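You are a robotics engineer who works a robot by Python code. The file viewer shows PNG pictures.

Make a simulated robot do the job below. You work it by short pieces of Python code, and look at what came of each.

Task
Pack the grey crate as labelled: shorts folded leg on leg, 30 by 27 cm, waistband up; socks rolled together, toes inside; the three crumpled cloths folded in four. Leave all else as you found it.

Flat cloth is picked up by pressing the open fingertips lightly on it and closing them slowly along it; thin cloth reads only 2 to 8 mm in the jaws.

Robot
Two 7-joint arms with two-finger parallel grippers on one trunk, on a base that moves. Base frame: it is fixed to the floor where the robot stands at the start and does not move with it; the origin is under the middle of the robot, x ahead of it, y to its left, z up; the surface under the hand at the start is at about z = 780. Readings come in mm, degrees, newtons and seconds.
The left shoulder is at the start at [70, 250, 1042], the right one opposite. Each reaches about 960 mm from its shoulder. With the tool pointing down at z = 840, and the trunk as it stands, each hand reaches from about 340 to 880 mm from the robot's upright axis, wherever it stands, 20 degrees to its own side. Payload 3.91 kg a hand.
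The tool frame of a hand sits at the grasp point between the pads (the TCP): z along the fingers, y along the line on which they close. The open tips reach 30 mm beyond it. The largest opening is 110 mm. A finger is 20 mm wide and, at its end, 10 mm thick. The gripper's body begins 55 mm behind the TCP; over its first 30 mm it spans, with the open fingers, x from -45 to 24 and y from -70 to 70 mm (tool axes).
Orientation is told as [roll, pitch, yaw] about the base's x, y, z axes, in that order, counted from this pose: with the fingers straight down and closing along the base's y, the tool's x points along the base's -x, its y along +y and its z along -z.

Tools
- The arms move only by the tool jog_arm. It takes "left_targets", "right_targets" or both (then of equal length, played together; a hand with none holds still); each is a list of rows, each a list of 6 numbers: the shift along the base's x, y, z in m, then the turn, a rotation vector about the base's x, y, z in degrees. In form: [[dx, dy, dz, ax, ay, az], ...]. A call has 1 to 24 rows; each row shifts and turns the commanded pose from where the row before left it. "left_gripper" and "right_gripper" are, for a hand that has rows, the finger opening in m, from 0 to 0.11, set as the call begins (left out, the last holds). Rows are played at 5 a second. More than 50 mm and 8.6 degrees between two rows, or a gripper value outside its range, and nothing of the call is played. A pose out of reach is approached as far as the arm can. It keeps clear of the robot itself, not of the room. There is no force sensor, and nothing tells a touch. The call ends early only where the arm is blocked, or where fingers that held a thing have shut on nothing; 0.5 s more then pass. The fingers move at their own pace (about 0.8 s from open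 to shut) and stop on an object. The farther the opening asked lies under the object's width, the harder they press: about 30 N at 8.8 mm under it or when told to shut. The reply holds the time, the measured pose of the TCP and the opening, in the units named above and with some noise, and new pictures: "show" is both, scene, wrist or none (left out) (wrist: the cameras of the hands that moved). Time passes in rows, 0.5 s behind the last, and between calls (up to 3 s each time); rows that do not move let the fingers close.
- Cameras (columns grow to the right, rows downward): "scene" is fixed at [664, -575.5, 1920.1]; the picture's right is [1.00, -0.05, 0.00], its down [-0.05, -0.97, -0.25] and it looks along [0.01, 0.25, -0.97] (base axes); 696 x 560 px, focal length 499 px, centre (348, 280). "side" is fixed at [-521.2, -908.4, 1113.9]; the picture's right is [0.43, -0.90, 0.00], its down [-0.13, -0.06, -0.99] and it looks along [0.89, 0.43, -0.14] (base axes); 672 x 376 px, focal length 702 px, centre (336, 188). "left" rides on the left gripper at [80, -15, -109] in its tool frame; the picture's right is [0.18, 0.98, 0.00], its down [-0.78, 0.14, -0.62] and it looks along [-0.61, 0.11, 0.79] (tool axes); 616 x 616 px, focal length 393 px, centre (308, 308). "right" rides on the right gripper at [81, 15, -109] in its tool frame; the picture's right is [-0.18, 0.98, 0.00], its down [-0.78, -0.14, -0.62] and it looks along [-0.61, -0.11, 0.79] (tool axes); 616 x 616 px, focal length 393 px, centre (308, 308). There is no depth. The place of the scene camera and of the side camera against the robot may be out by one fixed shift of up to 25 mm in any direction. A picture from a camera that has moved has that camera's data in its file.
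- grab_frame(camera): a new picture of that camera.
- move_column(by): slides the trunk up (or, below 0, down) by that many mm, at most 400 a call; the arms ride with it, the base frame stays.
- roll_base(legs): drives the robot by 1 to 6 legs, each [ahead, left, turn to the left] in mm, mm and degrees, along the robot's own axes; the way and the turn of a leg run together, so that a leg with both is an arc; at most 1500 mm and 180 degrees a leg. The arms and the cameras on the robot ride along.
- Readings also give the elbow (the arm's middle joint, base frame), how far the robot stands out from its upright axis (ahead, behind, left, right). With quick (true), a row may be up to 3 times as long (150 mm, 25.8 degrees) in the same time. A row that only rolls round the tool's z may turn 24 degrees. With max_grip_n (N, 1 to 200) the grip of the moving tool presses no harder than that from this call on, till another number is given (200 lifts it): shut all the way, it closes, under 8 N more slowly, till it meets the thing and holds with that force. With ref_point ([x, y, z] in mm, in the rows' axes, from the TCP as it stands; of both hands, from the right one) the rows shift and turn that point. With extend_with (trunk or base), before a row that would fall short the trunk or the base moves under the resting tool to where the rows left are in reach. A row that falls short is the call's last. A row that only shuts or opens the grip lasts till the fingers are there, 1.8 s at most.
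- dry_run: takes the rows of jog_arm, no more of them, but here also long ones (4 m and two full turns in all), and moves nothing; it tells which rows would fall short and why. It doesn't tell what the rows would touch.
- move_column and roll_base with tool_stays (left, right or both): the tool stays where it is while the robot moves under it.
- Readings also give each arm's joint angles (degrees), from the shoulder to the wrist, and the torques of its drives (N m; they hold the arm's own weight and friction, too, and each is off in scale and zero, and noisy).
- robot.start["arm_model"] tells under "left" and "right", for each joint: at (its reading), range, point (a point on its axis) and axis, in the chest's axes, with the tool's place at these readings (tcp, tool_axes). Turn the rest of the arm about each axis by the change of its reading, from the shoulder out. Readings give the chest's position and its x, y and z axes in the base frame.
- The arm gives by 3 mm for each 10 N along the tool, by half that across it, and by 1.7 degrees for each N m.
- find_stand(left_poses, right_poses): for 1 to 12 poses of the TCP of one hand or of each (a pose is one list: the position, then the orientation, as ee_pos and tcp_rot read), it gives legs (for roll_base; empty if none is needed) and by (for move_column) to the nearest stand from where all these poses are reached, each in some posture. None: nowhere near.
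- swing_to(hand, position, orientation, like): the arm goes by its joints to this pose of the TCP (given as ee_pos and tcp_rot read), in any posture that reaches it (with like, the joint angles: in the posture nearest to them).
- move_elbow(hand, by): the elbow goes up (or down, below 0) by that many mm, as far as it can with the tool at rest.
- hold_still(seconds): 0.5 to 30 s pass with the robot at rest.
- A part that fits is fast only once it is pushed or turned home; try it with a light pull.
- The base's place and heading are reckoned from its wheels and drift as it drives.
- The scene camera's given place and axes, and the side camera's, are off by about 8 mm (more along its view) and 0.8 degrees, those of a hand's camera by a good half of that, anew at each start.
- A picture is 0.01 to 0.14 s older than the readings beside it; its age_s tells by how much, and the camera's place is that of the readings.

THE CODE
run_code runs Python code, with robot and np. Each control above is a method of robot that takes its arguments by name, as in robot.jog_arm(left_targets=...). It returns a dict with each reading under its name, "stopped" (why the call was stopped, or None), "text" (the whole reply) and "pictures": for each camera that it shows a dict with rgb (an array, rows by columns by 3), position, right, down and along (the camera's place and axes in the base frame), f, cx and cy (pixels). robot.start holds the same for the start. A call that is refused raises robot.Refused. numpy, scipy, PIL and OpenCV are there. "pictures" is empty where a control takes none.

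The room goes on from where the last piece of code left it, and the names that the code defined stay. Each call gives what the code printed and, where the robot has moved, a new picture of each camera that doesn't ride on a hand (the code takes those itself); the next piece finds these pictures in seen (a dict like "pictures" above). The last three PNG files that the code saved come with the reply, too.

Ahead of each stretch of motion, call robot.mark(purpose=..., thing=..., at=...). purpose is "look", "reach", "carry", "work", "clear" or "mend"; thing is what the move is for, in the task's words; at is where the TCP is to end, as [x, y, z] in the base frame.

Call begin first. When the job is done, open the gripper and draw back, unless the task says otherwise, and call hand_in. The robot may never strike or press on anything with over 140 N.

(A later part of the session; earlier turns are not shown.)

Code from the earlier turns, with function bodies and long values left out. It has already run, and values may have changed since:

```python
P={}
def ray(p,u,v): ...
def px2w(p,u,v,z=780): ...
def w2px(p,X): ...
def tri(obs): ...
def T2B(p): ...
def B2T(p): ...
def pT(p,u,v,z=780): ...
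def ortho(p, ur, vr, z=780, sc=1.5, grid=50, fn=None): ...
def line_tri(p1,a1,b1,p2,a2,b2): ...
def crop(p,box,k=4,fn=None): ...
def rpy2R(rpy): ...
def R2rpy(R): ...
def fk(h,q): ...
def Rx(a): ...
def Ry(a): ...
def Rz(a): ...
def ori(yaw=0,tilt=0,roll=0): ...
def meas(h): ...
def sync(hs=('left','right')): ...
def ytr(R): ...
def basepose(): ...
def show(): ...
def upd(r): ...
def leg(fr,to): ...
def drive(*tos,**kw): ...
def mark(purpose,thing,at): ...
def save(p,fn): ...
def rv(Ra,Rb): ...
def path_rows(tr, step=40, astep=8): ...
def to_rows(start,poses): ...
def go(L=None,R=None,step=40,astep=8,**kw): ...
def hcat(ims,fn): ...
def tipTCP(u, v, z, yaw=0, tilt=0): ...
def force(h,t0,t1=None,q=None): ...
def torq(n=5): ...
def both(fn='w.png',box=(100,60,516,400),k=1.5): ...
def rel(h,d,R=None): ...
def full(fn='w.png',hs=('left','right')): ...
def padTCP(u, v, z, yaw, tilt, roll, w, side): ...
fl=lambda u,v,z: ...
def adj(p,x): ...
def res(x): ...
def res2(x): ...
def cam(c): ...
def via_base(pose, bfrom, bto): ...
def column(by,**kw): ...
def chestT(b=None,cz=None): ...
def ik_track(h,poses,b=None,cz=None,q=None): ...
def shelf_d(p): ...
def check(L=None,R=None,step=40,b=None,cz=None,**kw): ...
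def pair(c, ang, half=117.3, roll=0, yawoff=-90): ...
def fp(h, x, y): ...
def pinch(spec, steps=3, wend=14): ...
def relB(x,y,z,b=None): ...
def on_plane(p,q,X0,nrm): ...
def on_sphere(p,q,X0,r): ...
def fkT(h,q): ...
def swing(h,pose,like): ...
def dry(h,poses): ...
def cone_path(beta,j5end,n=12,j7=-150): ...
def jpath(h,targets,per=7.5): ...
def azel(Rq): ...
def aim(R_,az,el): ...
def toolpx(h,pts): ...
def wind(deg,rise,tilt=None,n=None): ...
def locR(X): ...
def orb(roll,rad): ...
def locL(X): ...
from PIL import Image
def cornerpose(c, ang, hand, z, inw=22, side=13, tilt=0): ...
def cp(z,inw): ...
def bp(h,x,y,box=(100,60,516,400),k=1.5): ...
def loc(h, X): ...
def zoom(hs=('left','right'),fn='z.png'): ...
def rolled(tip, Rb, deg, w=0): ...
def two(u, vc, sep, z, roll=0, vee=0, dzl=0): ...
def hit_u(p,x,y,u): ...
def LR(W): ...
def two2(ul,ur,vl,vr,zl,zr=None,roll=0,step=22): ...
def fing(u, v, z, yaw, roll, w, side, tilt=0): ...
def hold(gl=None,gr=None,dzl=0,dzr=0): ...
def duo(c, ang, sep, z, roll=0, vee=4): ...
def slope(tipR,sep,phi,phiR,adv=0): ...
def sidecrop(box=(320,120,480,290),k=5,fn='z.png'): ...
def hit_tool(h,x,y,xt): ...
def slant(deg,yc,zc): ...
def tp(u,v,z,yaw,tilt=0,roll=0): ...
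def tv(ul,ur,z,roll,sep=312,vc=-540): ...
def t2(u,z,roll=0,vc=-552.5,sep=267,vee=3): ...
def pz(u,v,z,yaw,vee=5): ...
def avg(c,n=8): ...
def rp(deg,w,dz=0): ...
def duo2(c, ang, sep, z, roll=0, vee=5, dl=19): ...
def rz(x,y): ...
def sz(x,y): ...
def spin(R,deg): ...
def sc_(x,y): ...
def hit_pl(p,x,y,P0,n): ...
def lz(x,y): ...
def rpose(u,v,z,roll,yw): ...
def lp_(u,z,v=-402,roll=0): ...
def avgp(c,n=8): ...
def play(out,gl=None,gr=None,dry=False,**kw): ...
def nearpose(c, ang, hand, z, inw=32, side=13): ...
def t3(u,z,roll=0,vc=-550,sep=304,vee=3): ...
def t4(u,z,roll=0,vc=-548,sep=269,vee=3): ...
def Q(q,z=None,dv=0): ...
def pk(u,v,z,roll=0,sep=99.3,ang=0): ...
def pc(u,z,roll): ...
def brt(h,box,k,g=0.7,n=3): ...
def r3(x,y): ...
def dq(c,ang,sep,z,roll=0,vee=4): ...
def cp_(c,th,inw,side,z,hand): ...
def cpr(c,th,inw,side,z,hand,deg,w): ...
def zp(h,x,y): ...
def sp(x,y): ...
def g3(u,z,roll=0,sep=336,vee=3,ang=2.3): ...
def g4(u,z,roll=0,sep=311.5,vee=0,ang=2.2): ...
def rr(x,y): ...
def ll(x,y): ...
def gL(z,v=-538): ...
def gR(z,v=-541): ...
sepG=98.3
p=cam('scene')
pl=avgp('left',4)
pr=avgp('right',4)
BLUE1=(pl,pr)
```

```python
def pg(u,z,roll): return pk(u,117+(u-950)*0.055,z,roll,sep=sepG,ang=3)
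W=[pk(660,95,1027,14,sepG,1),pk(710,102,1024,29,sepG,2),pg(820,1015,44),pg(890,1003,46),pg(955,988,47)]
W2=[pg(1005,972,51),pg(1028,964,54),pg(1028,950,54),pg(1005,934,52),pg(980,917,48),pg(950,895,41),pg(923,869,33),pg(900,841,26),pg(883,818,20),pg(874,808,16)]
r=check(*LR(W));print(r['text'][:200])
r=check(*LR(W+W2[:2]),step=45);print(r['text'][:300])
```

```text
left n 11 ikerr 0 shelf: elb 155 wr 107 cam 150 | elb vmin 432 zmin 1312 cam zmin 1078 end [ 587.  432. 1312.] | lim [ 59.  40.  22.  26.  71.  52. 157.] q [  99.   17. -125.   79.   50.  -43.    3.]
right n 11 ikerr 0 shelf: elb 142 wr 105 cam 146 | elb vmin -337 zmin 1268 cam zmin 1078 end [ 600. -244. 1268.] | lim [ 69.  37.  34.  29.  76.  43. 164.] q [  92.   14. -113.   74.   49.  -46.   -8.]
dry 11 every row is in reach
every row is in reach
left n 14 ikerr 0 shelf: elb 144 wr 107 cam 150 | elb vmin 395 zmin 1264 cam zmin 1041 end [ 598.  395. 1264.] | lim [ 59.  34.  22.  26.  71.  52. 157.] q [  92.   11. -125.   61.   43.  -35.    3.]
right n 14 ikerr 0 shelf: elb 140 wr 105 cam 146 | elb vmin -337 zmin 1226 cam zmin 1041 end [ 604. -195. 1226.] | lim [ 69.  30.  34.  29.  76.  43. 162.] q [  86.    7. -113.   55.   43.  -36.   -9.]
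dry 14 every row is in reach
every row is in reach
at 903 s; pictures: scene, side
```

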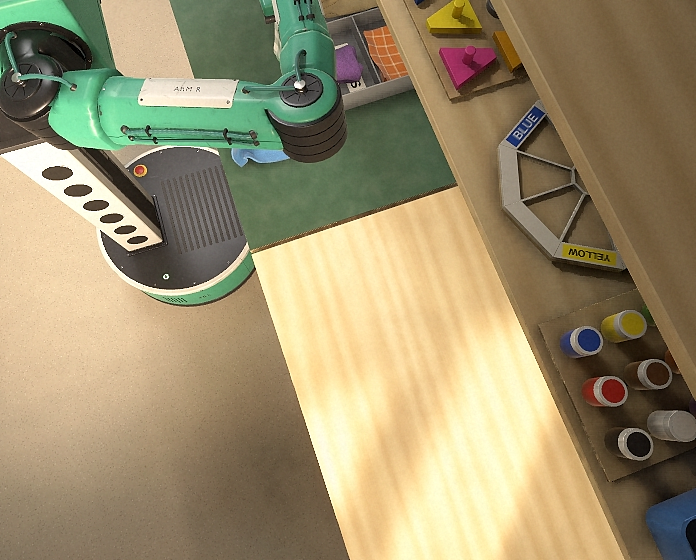

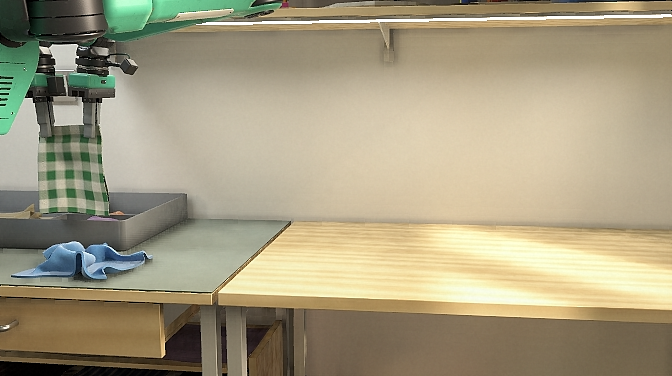

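```python
def fore(W,step=25):
    L,R=LR(W);out=path_rows({'left':L,'right':R},step)
    for h in out:
        res=ik_track(h,out[h],None,None)
        d=[min(shelf_d(r[1][3]*(1-t)+r[1][5]*t) for t in np.linspace(0,1,12)) for r in res]
        print(h,np.round(d).astype(int).tolist())
fore(W+W2[:2])
fore([pk(700,110,1015,28),pk(820,110,1003,43),pk(950,114,990,45),pc(985,960,48),pc(1015,948,52),pc(1036,944,54)])
```

```text
left [129, 138, 143, 148, 139, 131, 124, 117, 111, 100, 88, 80, 72, 67, 63, 65, 67, 70, 81]
right [128, 136, 139, 143, 135, 127, 120, 114, 109, 98, 90, 83, 78, 75, 74, 77, 81, 86, 96]
left [129, 137, 145, 154, 144, 135, 126, 119, 112, 100, 89, 80, 71, 64, 59, 67, 76, 82, 89, 95]
right [129, 137, 145, 152, 143, 134, 126, 119, 113, 102, 92, 84, 77, 72, 68, 77, 88, 94, 102, 109]
at 903 s; pictures: none, as the robot has not moved
```

```python
W=[pk(660,95,1027,14,sepG,1),pk(710,102,1024,29,sepG,2),pg(820,1013,44),pg(890,993,46),pg(955,978,48),pg(1005,970,52),pg(1026,966,54)]
fore(W)
r=check(*LR(W));print(r['text'][:200])
if r['text'].startswith('every'):
    mark('carry','green checked cloth',[850,112,836])
    go(*LR(W),step=26)
show();full('w.png');sidecrop((40,110,200,250),6,'z.png')
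```

```text
left [129, 138, 143, 148, 140, 132, 124, 118, 112, 101, 92, 85, 79, 75, 71, 72, 74, 80]
right [128, 136, 139, 143, 135, 127, 120, 114, 110, 101, 94, 89, 86, 83, 83, 85, 89, 95]
left n 14 ikerr 0 shelf: elb 144 wr 113 cam 151 | elb vmin 396 zmin 1266 cam zmin 1043 end [ 598.  396. 1266.] | lim [ 59.  34.  22.  26.  71.  52. 157.] q [  92.   11. -125.   62.   42.  -35.    4.]
right n 14 ikerr 0 shelf: elb 140 wr 111 cam 147 | elb vmin -337 zmin 1228 cam zmin 1043 end [ 604. -197. 1228.] | lim [ 69.  30.  33.  29.  76.  43. 163.] q [  86.    7. -114.   55.   43.  -36.   -9.]
dry 14 every row is in reach
every row is in reach
t 907.7 base [134.4  80.6   0.5] chest z 1260.8 stopped None
left [1000.6  172.8  982.7] [-91.1   2.9  53.9] w 3.4 err [ 1.5  1.2 -0.9] elb [ 594.  399. 1268.] q [93, 12, -124, 62, 43, -36, 3]
right [1005.5   69.7  982.7] [ 97.2   2.9 -53.9] w 4.5 err [ 0.9  1.5 -0.9] elb [ 600. -198. 1228.] q [86, 7, -112, 56, 42, -36, -10]
at 909 s; pictures: scene, side, w.png, z.png
```

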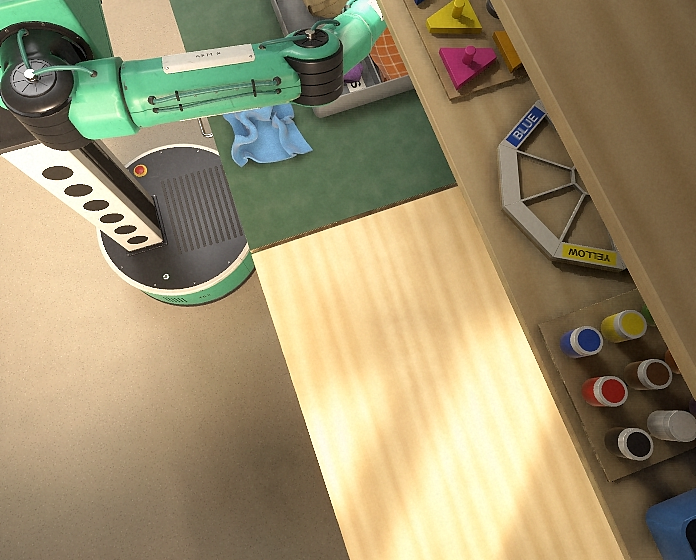

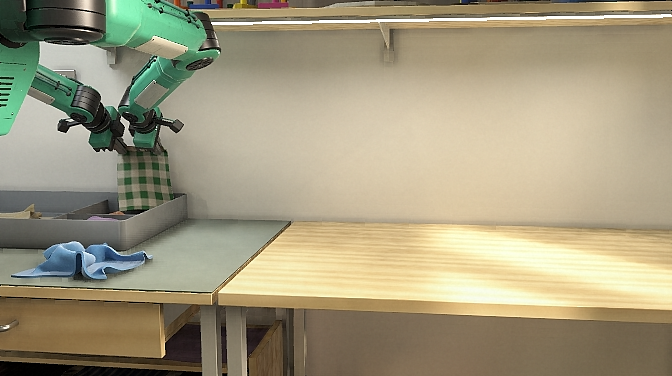

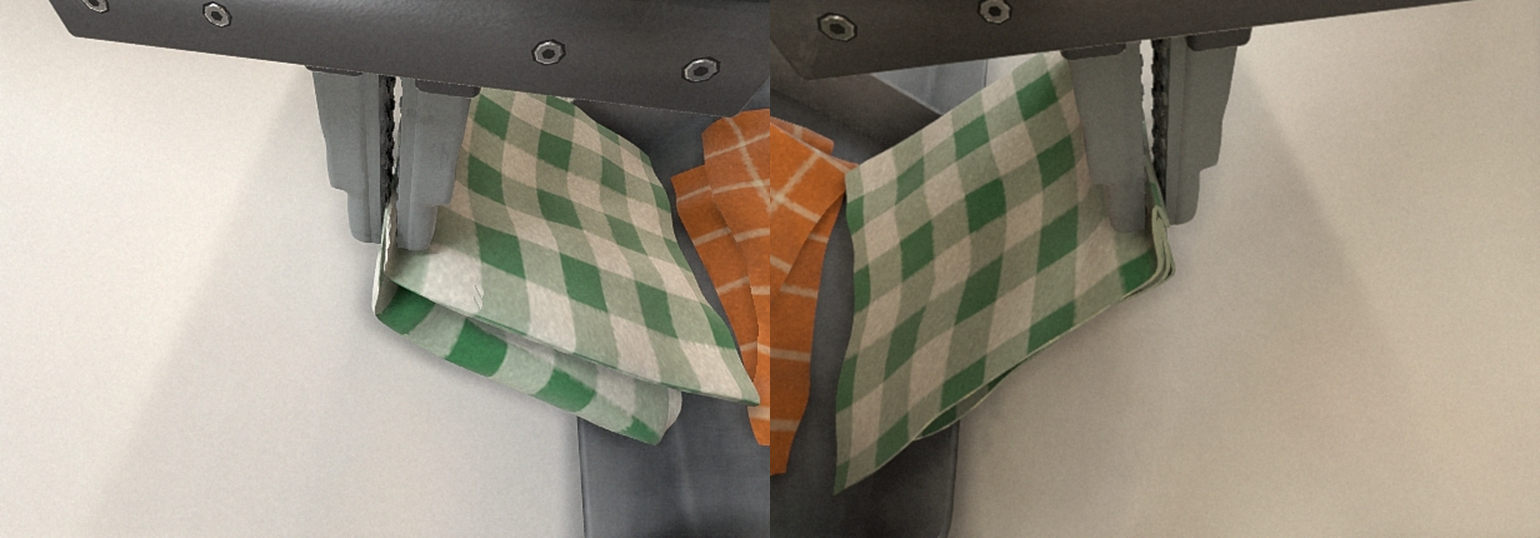

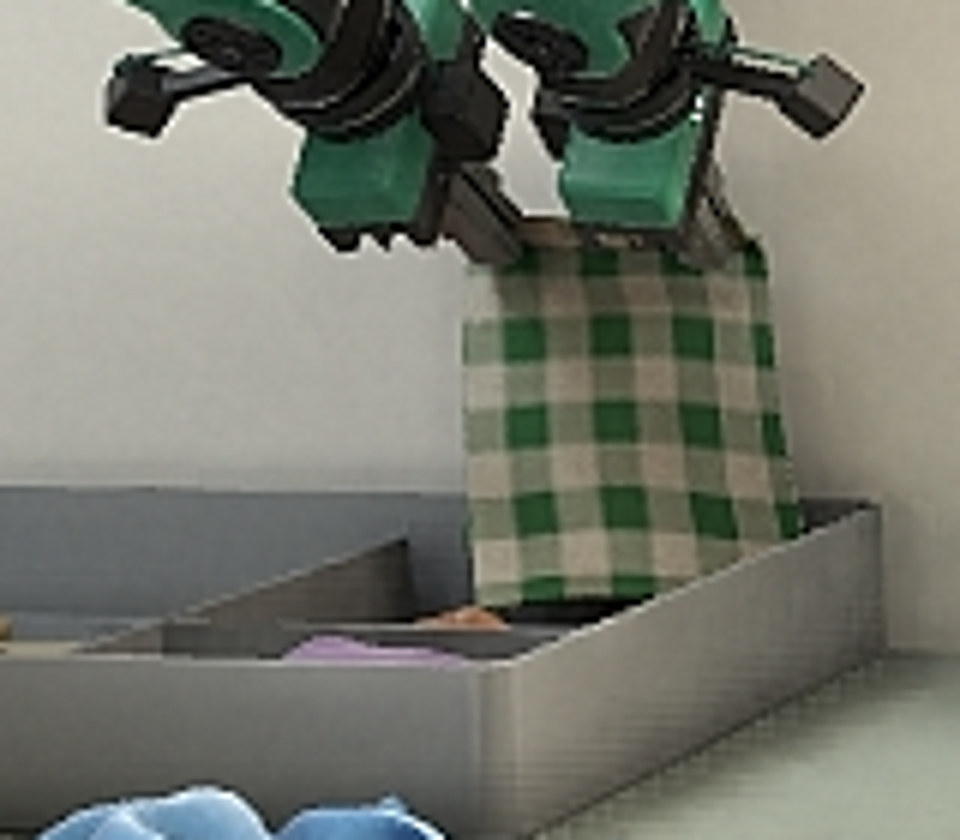

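```python
X,e=tri([(P['left'],*fp('left',759,405)),(P['right'],*fp('right',846,172))]);print('near half left corner',B2T(X).round(),e)
for z in(800,810,820):print(z,'near half right',pT(P['right'],*fp('right',835,493),z).round(),'far half left',pT(P['left'],*fp('left',657,444),z).round(),'far half right',pT(P['right'],*fp('right',917,440),z).round(),'mid hem',pT(P['right'],*fp('right',850,320),z).round())
print('rim',[pT(P['left'],*fp('left',*q),847).round() for q in[(580,430),(583,530)]],[pT(P['right'],*fp('right',*q),847).round() for q in[(955,430),(950,530)]])
print('floor/wall',[pT(P['left'],*fp('left',*q),784).round() for q in[(680,450),(692,530)]])
print('orange edge',[pT(P['left'],*fp('left',*q),784).round() for q in[(672,175),(715,300),(757,440)]],[pT(P['right'],*fp('right',*q),784).round() for q in[(845,200),(812,320),(785,470)]])
```

```text
near half left corner [994. 178. 798.] [array([-7.6,  0.2]), array([-5. , -1.1])]
800 near half right [1030.   29.  800.] far half left [1040.  191.  800.] far half right [1060.   52.  800.] mid hem [1016.   96.  800.]
810 near half right [1025.   27.  810.] far half left [1034.  194.  810.] far half right [1054.   48.  810.] mid hem [1012.   91.  810.]
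820 near half right [1021.   24.  820.] far half left [1028.  197.  820.] far half right [1048.   44.  820.] mid hem [1008.   85.  820.]
rim [array([1044.,  199.,  847.]), array([1044.,  232.,  847.])] [array([1047.,   40.,  847.]), array([1050.,    9.,  847.])]
floor/wall [array([1039.,  189.,  784.]), array([1039.,  219.,  784.])]
orange edge [array([1017.,   41.,  784.]), array([1010.,  124.,  784.]), array([1007.,  186.,  784.])] [array([1000.,  171.,  784.]), array([1006.,  100.,  784.]), array([1016.,   40.,  784.])]
at 909 s; pictures: none, as the robot has not moved
```

```python
print([pT(BLUE1[0],*fp('left',*q),778).round() for q in[(15,143),(105,43)]])
print([pT(BLUE1[1],*fp('right',*q),847).round() for q in[(1480,30),(1538,88)]])
W=[pk(1042,122,963,54,sepG,-3),pk(1043,122,950,54,sepG,-3)]
r=check(*LR(W));print(r['text'][:100]);fore(W)
```

```text
[array([1053.,  -56.,  778.]), array([1063., -241.,  778.])]
[array([1042.,  342.,  847.]), array([1035.,  241.,  847.])]
left n 2 ikerr 0 shelf: elb 144 wr 170 cam 222 | elb vmin 387 zmin 1249 cam zmin 1027 end [ 599.  387. 1249.] | lim [ 79.  33.  21.  52. 116.  89. 166.] q [  90.   10. -126.   54.   47.  -25.   -5.]
right n 2 ikerr 0 shelf: elb 144 wr 170 cam 222 | elb vmin -173 zmin 1209 cam zmin 1027 end [ 604. -168. 1209.] | lim [ 85.  26.  35.  46. 121.  75. 165.] q [  83.    3. -112.   48.   42.  -39.   -7.]
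dry 2 every row is in reach
every row is in reach
left [78, 87]
right [100, 110]
at 909 s; pictures: scene, side
```

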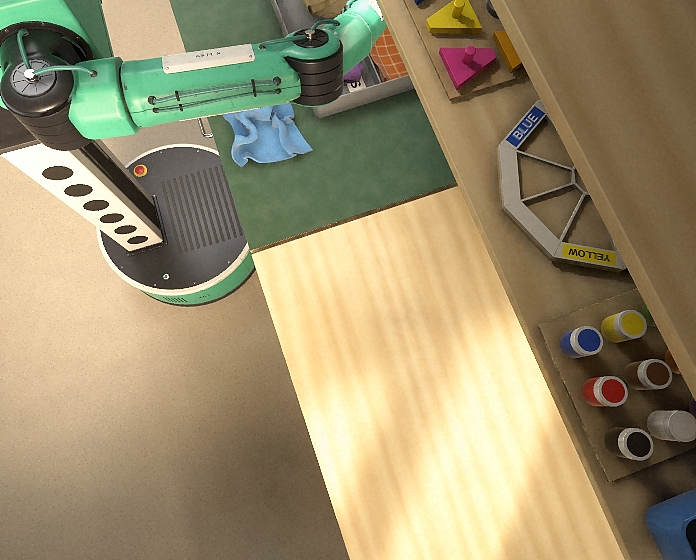

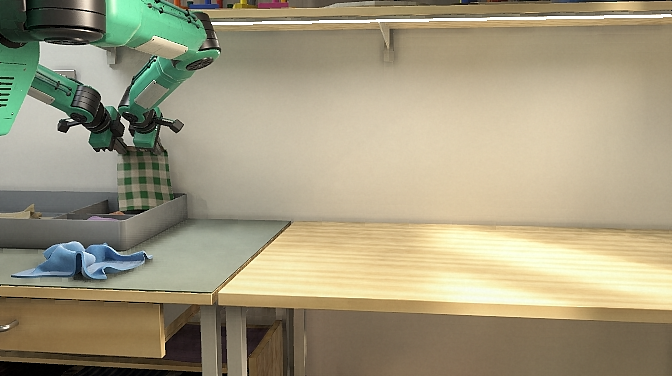

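```python
W=[pk(1036,121,966,54,sepG,-1),pk(1037,121,957,54,sepG,-1)]
go(*LR(W),step=8)
show();full('w.png')
for z in(790,800):print(z,'near half left',pT(P['left'],*fp('left',759,405),z).round())
```

```text
t 910.2 base [134.4  80.6   0.5] chest z 1260.8 stopped None
left [1014.3  174.1  973.1] [-94.8   3.1  54. ] w 3.4 err [ 0.5  1.  -1.5] elb [ 595.  395. 1256.] q [91, 11, -125, 58, 44, -30, -2]
right [1012.8   71.6  973.6] [ 93.1   2.8 -54.1] w 4.5 err [ 0.9  1.9 -1. ] elb [ 600. -180. 1217.] q [85, 5, -112, 52, 42, -39, -8]
790 near half left [1012.  179.  790.]
800 near half left [1008.  183.  800.]
at 910 s; pictures: scene, side, w.png
```

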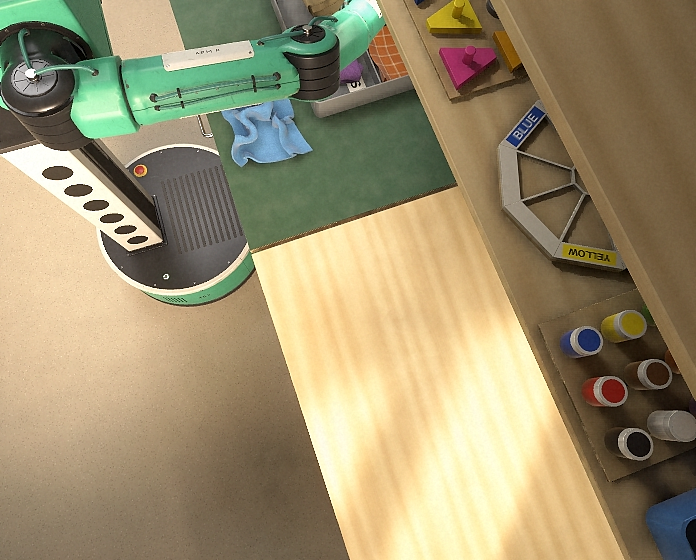

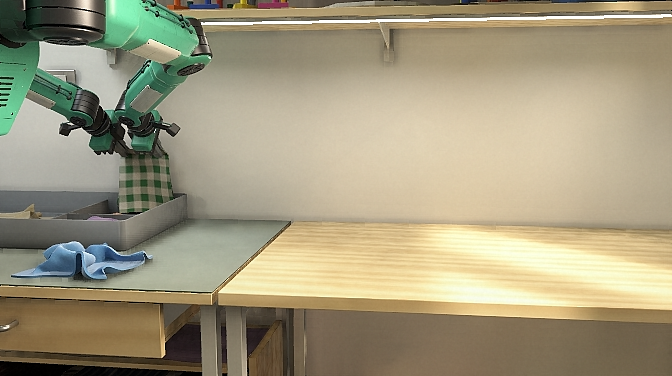

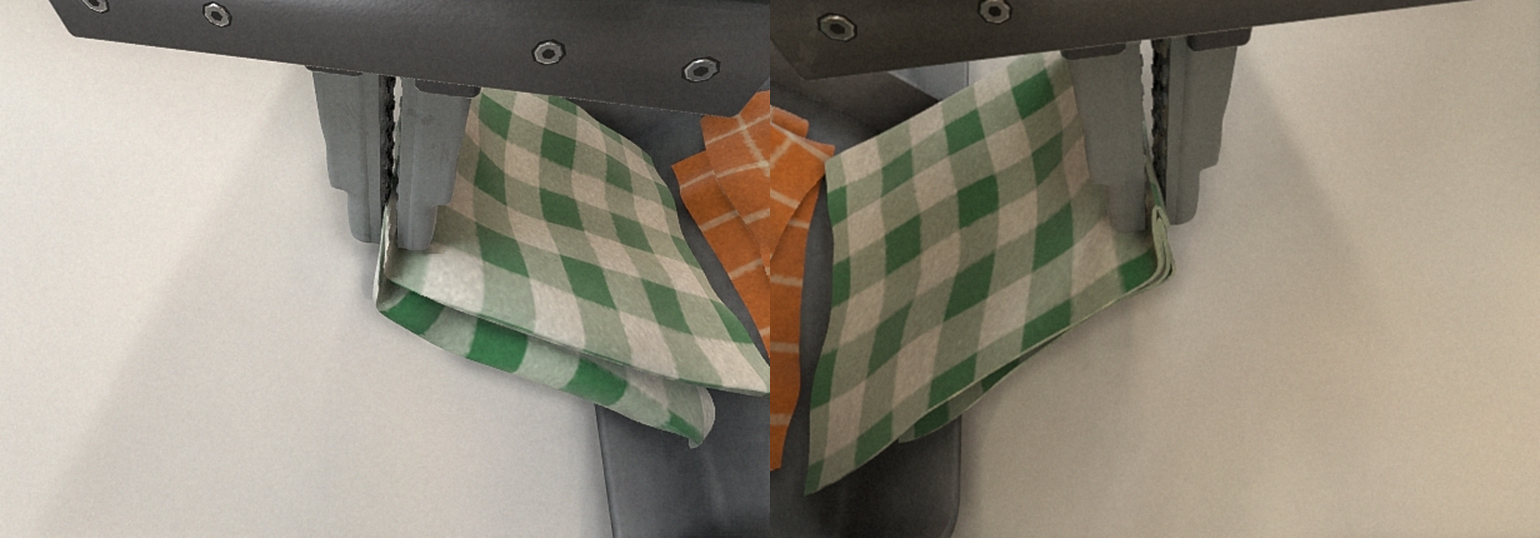

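```python
W=[pk(1034,121,948,54,sepG,-1),pk(1020,120,942,53,sepG,0),pk(1000,119,930,51,sepG,1),pk(978,118,914,48,sepG,2)]
r=check(*LR(W));print(r['text'][:100])
go(*LR(W),step=12)
show();full('w.png')
```

```text
left n 4 ikerr 0 shelf: elb 145 wr 185 cam 237 | elb vmin 393 zmin 1249 cam zmin 1002 end [ 595.  412. 1251.] | lim [ 80.  34.  22.  55. 121.  78. 168.] q [  90.   13. -125.   68.   43.  -37.    4.]
right n 4 ikerr 0 shelf: elb 147 wr 185 cam 237 | elb vmin -216 zmin 1211 cam zmin 1002 end [ 601. -216. 1211.] | lim [ 86.  28.  34.  50. 122.  74. 166.] q [  84.   10. -113.   63.   42.  -41.   -6.]
dry 4 every row is in reach
every row is in reach
t 912.9 base [134.4  80.6   0.5] chest z 1261.4 stopped None
left [954.6 169.3 933. ] [-91.9   3.4  48.3] w 3.4 err [ 0.6  0.3 -1. ] elb [ 591.  414. 1254.] q [90, 14, -125, 69, 42, -37, 5]
right [957.7  66.9 933.9] [ 95.4   3.2 -48.1] w 4.5 err [ 0.1  1.4 -0.1] elb [ 597. -215. 1215.] q [84, 10, -114, 64, 42, -41, -6]
at 913 s; pictures: scene, side, w.png
```

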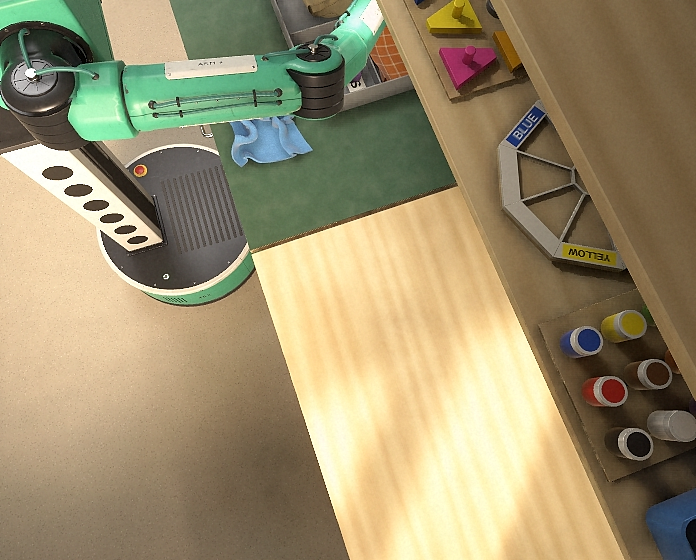

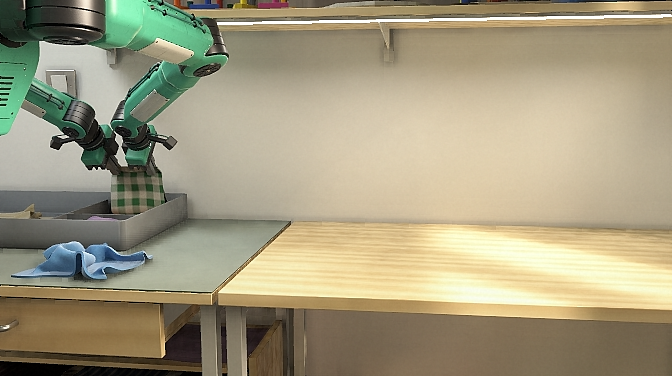

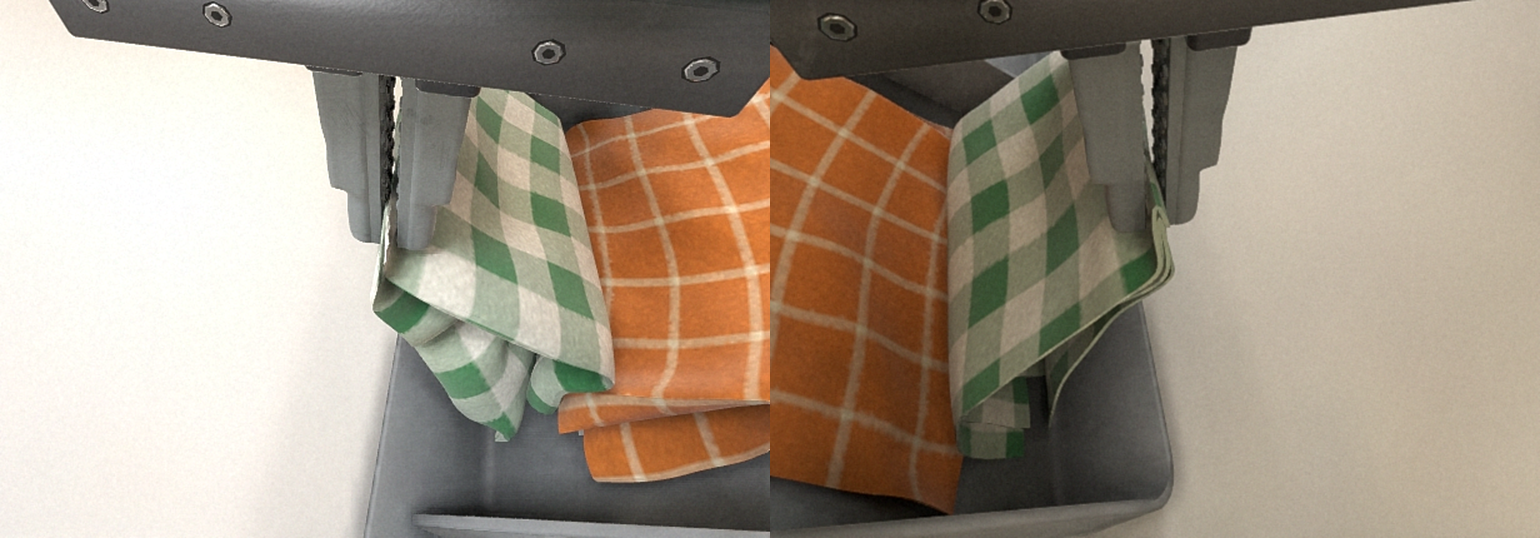

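```python
W=[pg(950,893,41),pg(922,866,33),pg(898,838,26),pg(882,818,21)]
r=check(*LR(W));print(r['text'][:100])
go(*LR(W),step=14)
show();full('w.png')
```

```text
left n 4 ikerr 0 shelf: elb 148 wr 203 cam 270 | elb vmin 407 zmin 1228 cam zmin 941 end [ 594.  407. 1228.] | lim [ 79.  36.  21.  66.  84.  74. 150.] q [  86.   13. -125.   68.   80.  -41.  -22.]
right n 4 ikerr 0 shelf: elb 149 wr 204 cam 270 | elb vmin -222 zmin 1187 cam zmin 941 end [ 597. -216. 1187.] | lim [ 86.  33.  33.  60.  89.  68. 143.] q [  80.   10. -113.   62.   75.  -47.  -29.]
dry 4 every row is in reach
every row is in reach
t 915.6 base [134.4  80.6   0.5] chest z 1262.7 stopped None
left [868.5 164.1 845.5] [-88.8   4.8  21.1] w 3.4 err [-0.1 -0.3 -0.4] elb [ 587.  418. 1217.] q [85, 14, -121, 68, 76, -44, -22]
right [874.2  63.1 845.7] [ 94.8   4.6 -21.2] w 4.5 err [ 0.2  2.1 -0.2] elb [ 592. -218. 1186.] q [80, 10, -112, 63, 74, -48, -29]
at 916 s; pictures: scene, side, w.png
```

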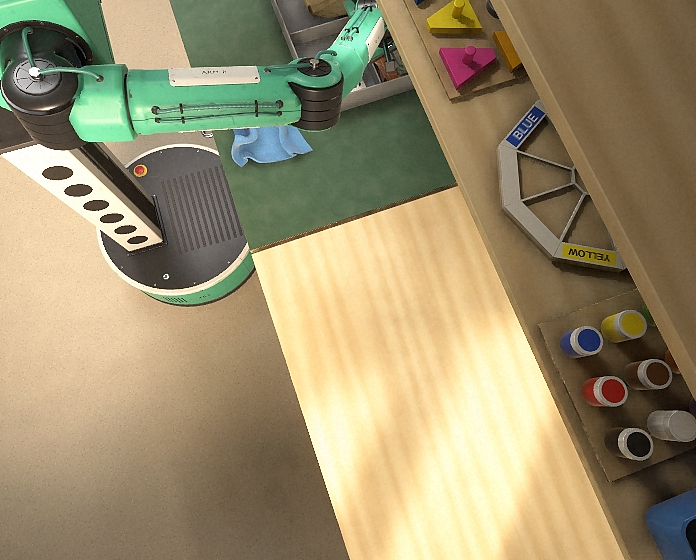

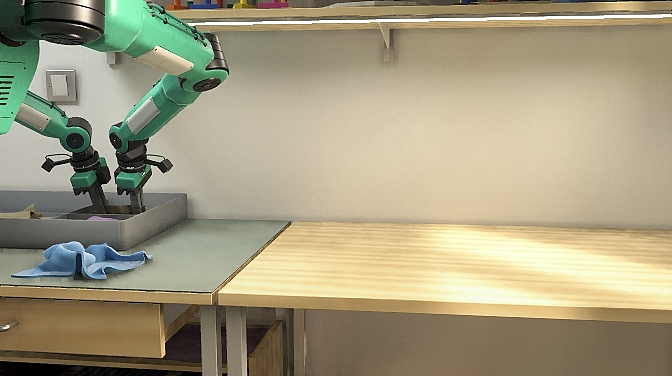

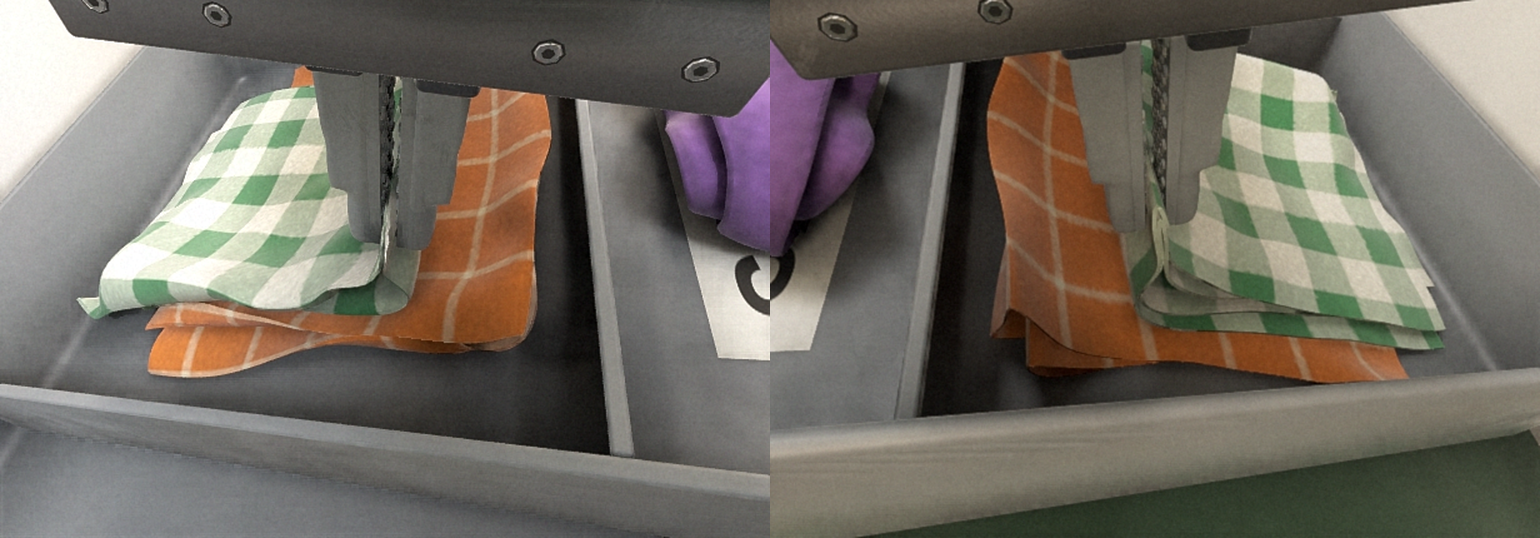

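```python
W=[pg(870,812,16),pg(859,809,11)]
r=check(*LR(W));print(r['text'][:100])
go(*LR(W),step=8)
show();full('w.png')
```

```text
left n 2 ikerr 0 shelf: elb 160 wr 238 cam 324 | elb vmin 412 zmin 1204 cam zmin 938 end [ 590.  412. 1204.] | lim [ 87.  37.  28.  62.  75.  65. 139.] q [  82.   14. -118.   64.   89.  -50.  -33.]
right n 2 ikerr 0 shelf: elb 168 wr 238 cam 324 | elb vmin -215 zmin 1176 cam zmin 938 end [ 595. -211. 1176.] | lim [ 91.  32.  36.  56.  79.  60. 133.] q [  78.    9. -109.   58.   85.  -55.  -39.]
dry 2 every row is in reach
every row is in reach
t 916.9 base [134.4  80.6   0.5] chest z 1260.4 stopped None
left [850.9 163.9 837.6] [-87.9   4.9  11.1] w 3.4 err [ 0.3  0.5 -0.7] elb [ 587.  417. 1204.] q [83, 14, -117, 65, 88, -51, -32]
right [856.   61.4 838.3] [ 93.9   4.9 -11. ] w 4.5 err [ 0.   1.4 -0. ] elb [ 591. -212. 1179.] q [79, 9, -110, 59, 85, -55, -38]
at 917 s; pictures: scene, side, w.png
```

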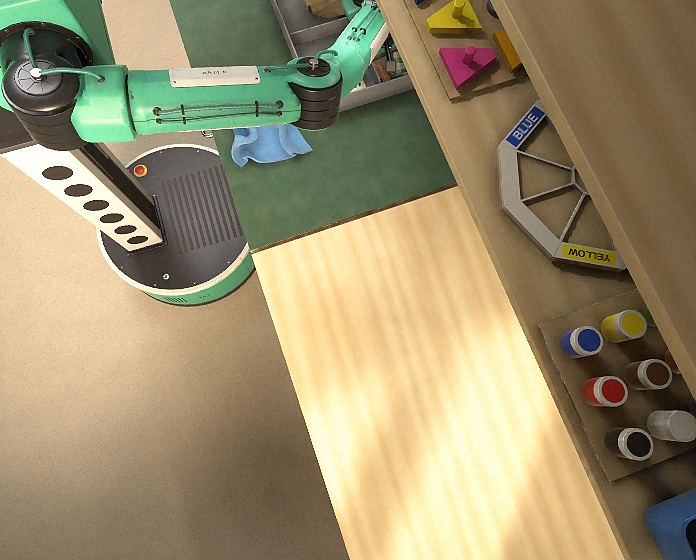

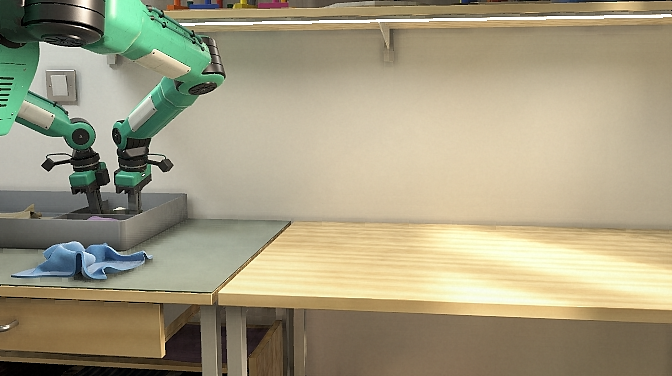

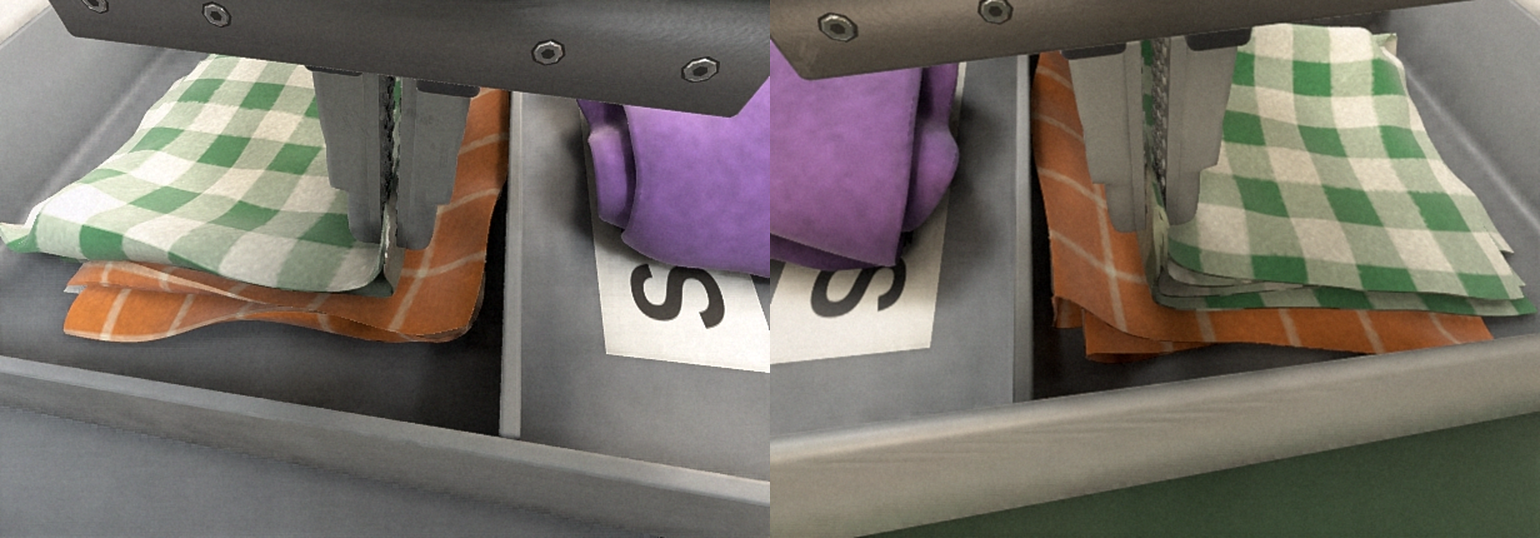

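```python
mark('clear','green checked cloth',[835,110,914])
go(*LR([pg(857,806,9)]),gl=15,gr=16)
go(*LR([pg(853,812,8),pg(848,824,7),pg(842,837,7),pg(838,855,8),pg(838,888,10)]),step=12)
full('w.png');show()
```

```text
t 920.6 base [134.4  80.6   0.5] chest z 1257.0 stopped None
left [830.9 162.7 916.8] [-87.7   5.2  10.1] w 15.4 err [ 0.8  0.4 -0.6] elb [ 583.  444. 1260.] q [92, 18, -117, 76, 91, -55, -28]
right [835.7  59.8 917.3] [93.8  4.9 -9.9] w 16.3 err [ 0.1  1.  -0.1] elb [ 595. -243. 1229.] q [87, 14, -109, 71, 87, -61, -33]
at 921 s; pictures: scene, side, w.png
```

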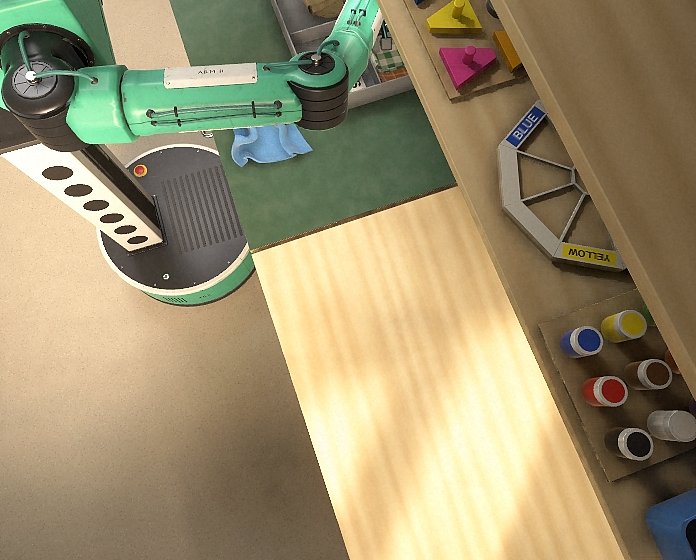

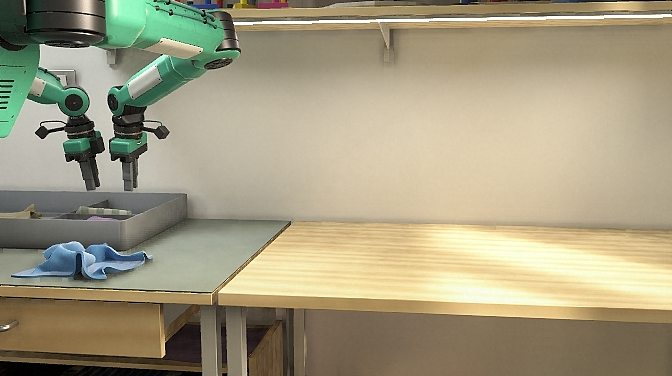

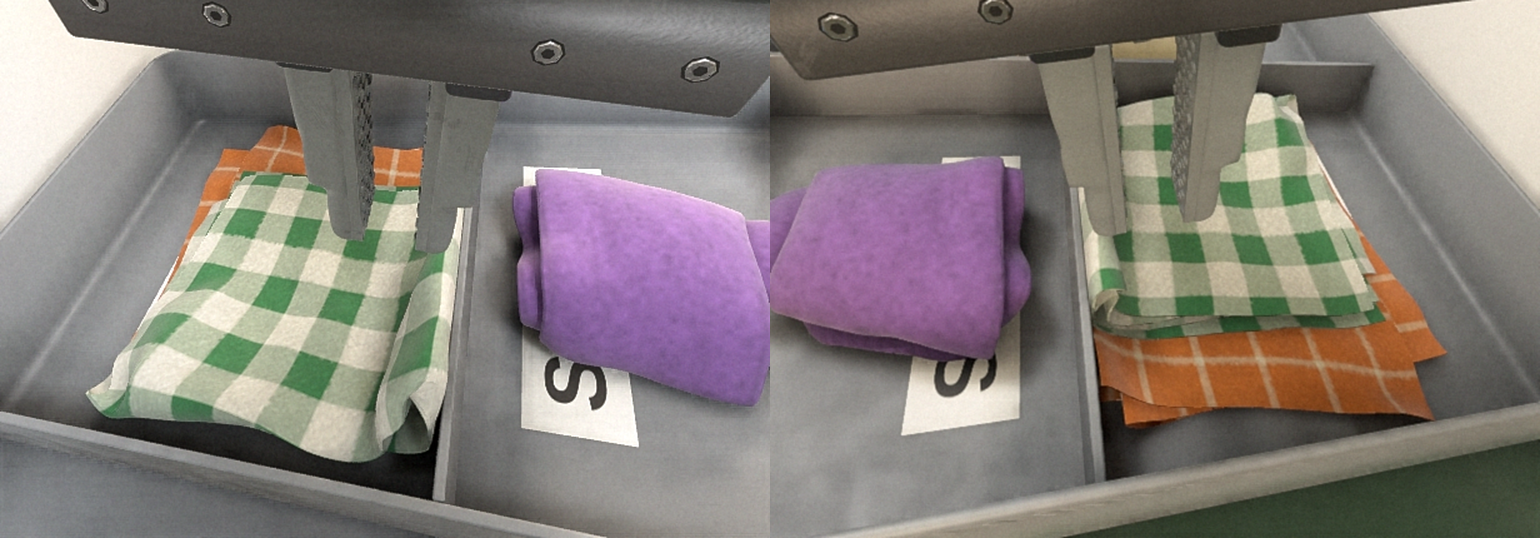

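```python
pl=avgp('left',4);pr=avgp('right',4)
Image.fromarray(pl['rgb']).crop((200,30,600,360)).rotate(180).resize((1200,990),Image.LANCZOS).save('left.png')
Image.fromarray(pr['rgb']).crop((50,60,450,390)).rotate(180).resize((1200,990),Image.LANCZOS).save('right.png')
hcat([ortho(pl,(800,1060),(0,240),795,3,20),ortho(pr,(800,1060),(0,240),795,3,20)],'o.png')
```

```text
at 921 s; pictures: left.png, right.png, o.png
```

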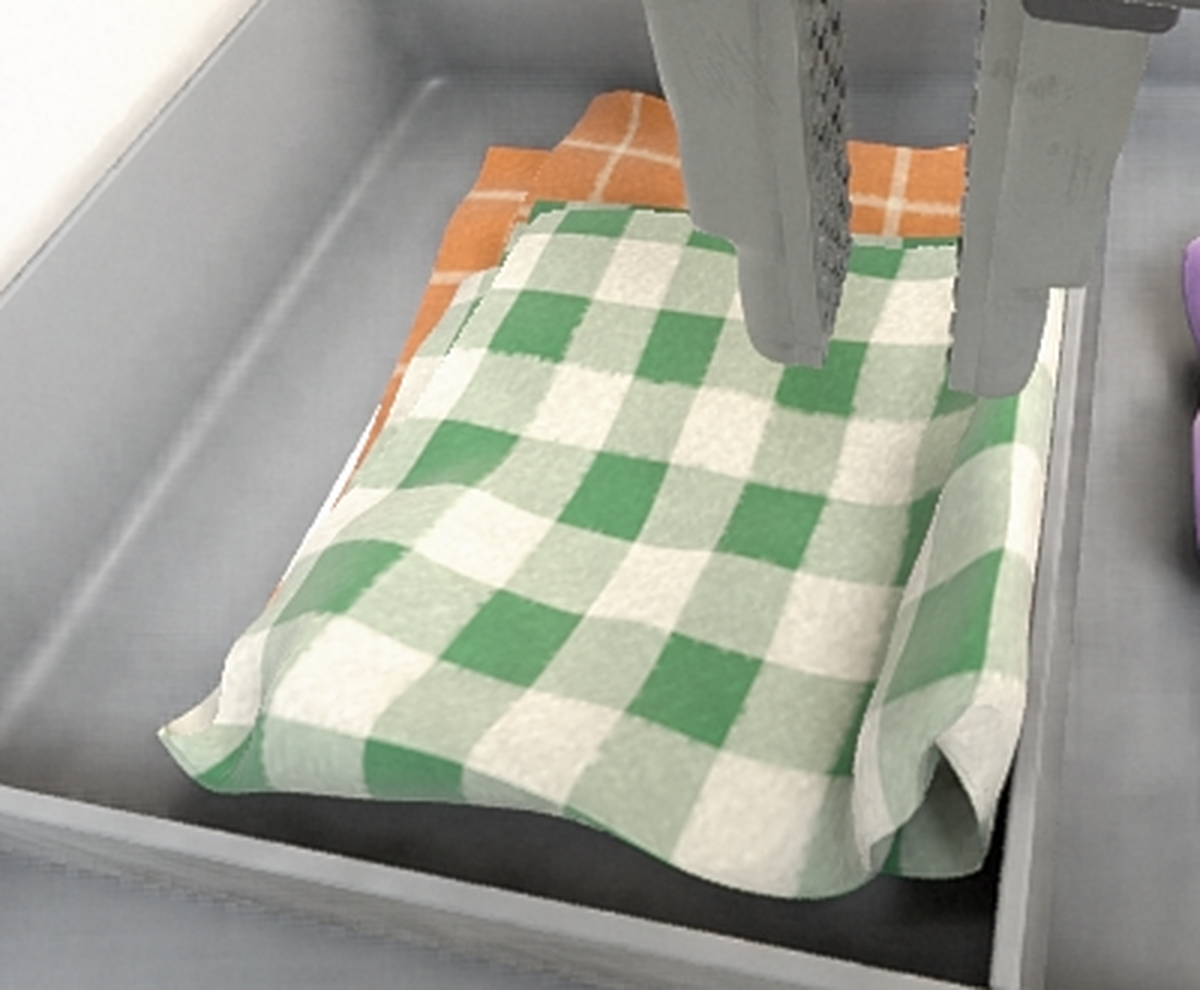

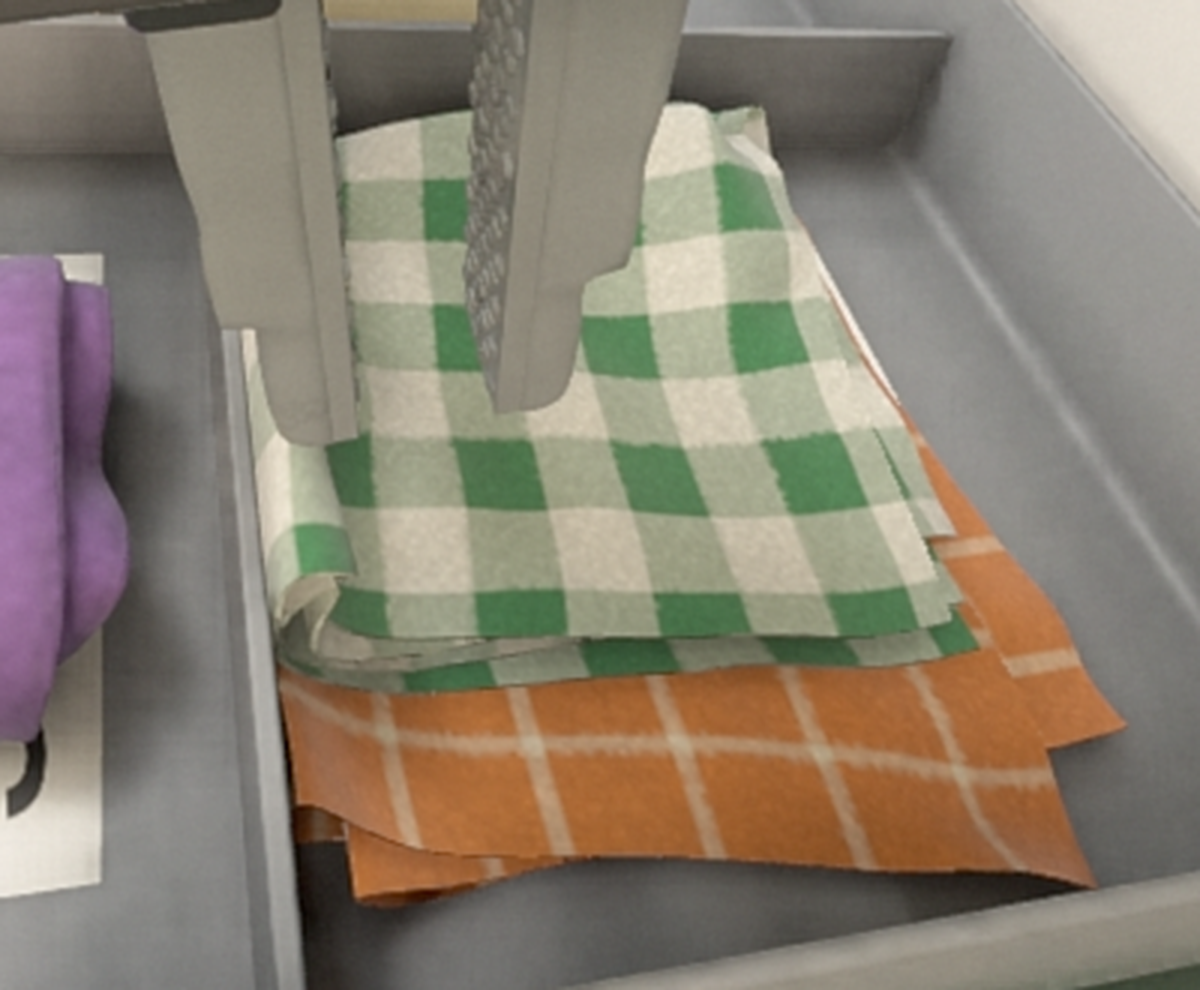

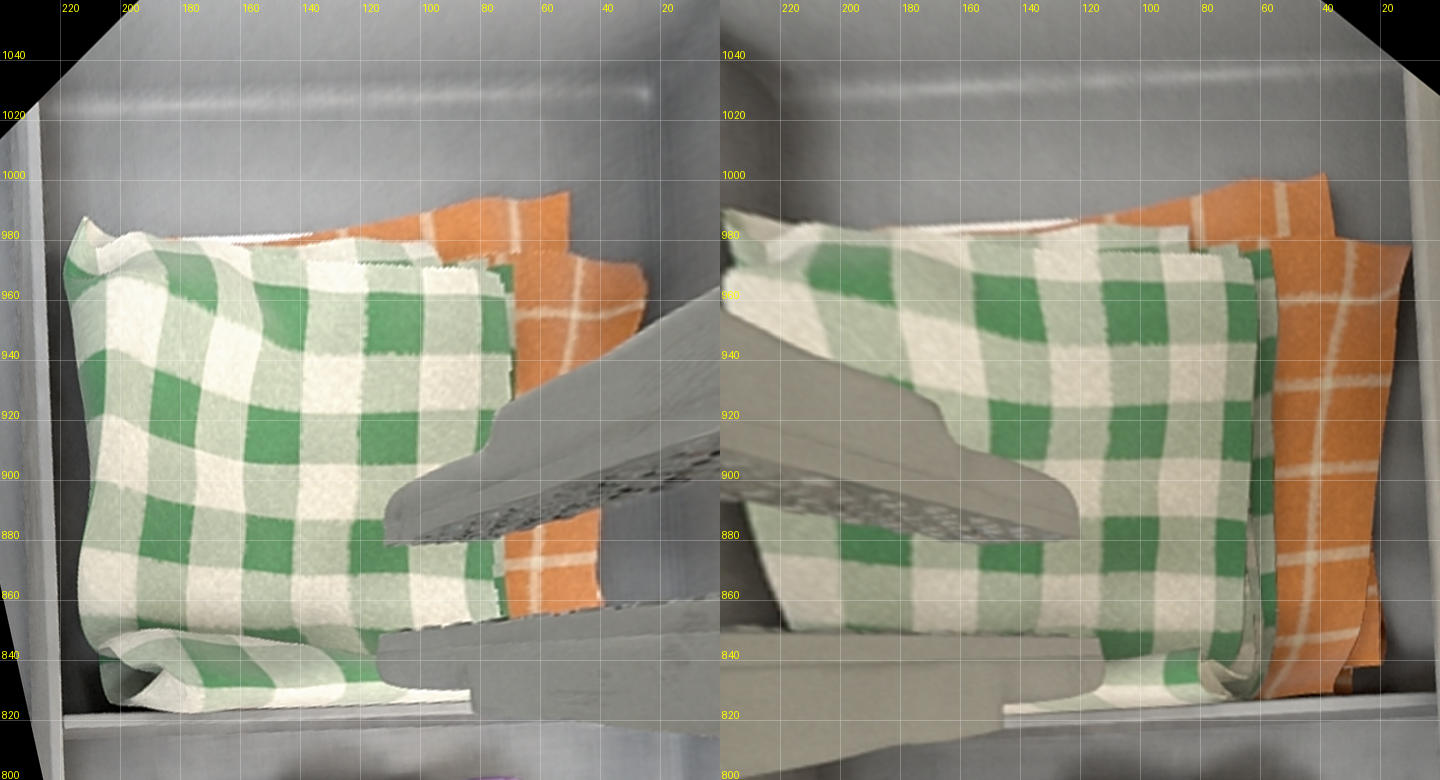

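```python
def ph(u,z,roll,v=136,sep=99): return pk(u,v+(u-950)*0.0,z,roll,sep=sep,ang=2)
W=[ph(900,872,18,122),ph(950,835,26,134),ph(964,812,28),ph(965,798,28)]
W2=[ph(985,798,28),ph(1005,798,28)]
r=check(*LR(W+W2));print(r['text'][:100]);fore(W+W2)
if r['text'].startswith('every'):
    mark('mend','green checked cloth',[991,136,824])
    go(*LR(W),step=22,gl=0,gr=0)
full('w.png');show()
```

```text
left n 8 ikerr 0 shelf: elb 152 wr 169 cam 255 | elb vmin 328 zmin 1141 cam zmin 914 end [ 585.  328. 1141.] | lim [ 80.  25.  28.  25.  73.  62. 116.] q [  74.    2. -113.   27.   91.  -39.  -56.]
right n 8 ikerr 17 shelf: elb 147 wr 169 cam 254 | elb vmin -226 zmin 1116 cam zmin 914 end [ 560.  -45. 1116.] | lim [ 85.   8.  36.   2.  75.  57. 103.] q [  69.  -15. -102.    4.   89.  -42.  -69.]
dry 8 right hand would fall short: row 8 (row 8: the arm is stretched; short by 17.0 mm and 0.0 degrees; the last pose is in reach with the trunk moved by -50.0 mm; with extend_with the robot looks for a place from which the rows are in reach)
right hand would fall short: row 8 (row 8: the arm is stretched; short by 17.0 mm and 0.0 degrees; t
left [97, 100, 103, 111, 121, 131, 140, 149, 160, 167, 177]
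right [107, 110, 114, 124, 135, 147, 157, 168, 180, 189, 203]
t 920.6 base [134.4  80.6   0.5] chest z 1257.0 stopped None
left [830.9 162.7 916.8] [-87.7   5.2  10.1] w 15.4 err [ 0.8  0.4 -0.6] elb [ 583.  444. 1260.] q [92, 18, -117, 76, 91, -55, -28]
right [835.7  59.8 917.3] [93.8  4.9 -9.9] w 16.3 err [ 0.1  1.  -0.1] elb [ 595. -243. 1229.] q [87, 14, -109, 71, 87, -61, -33]
at 921 s; pictures: scene, side, w.png
```

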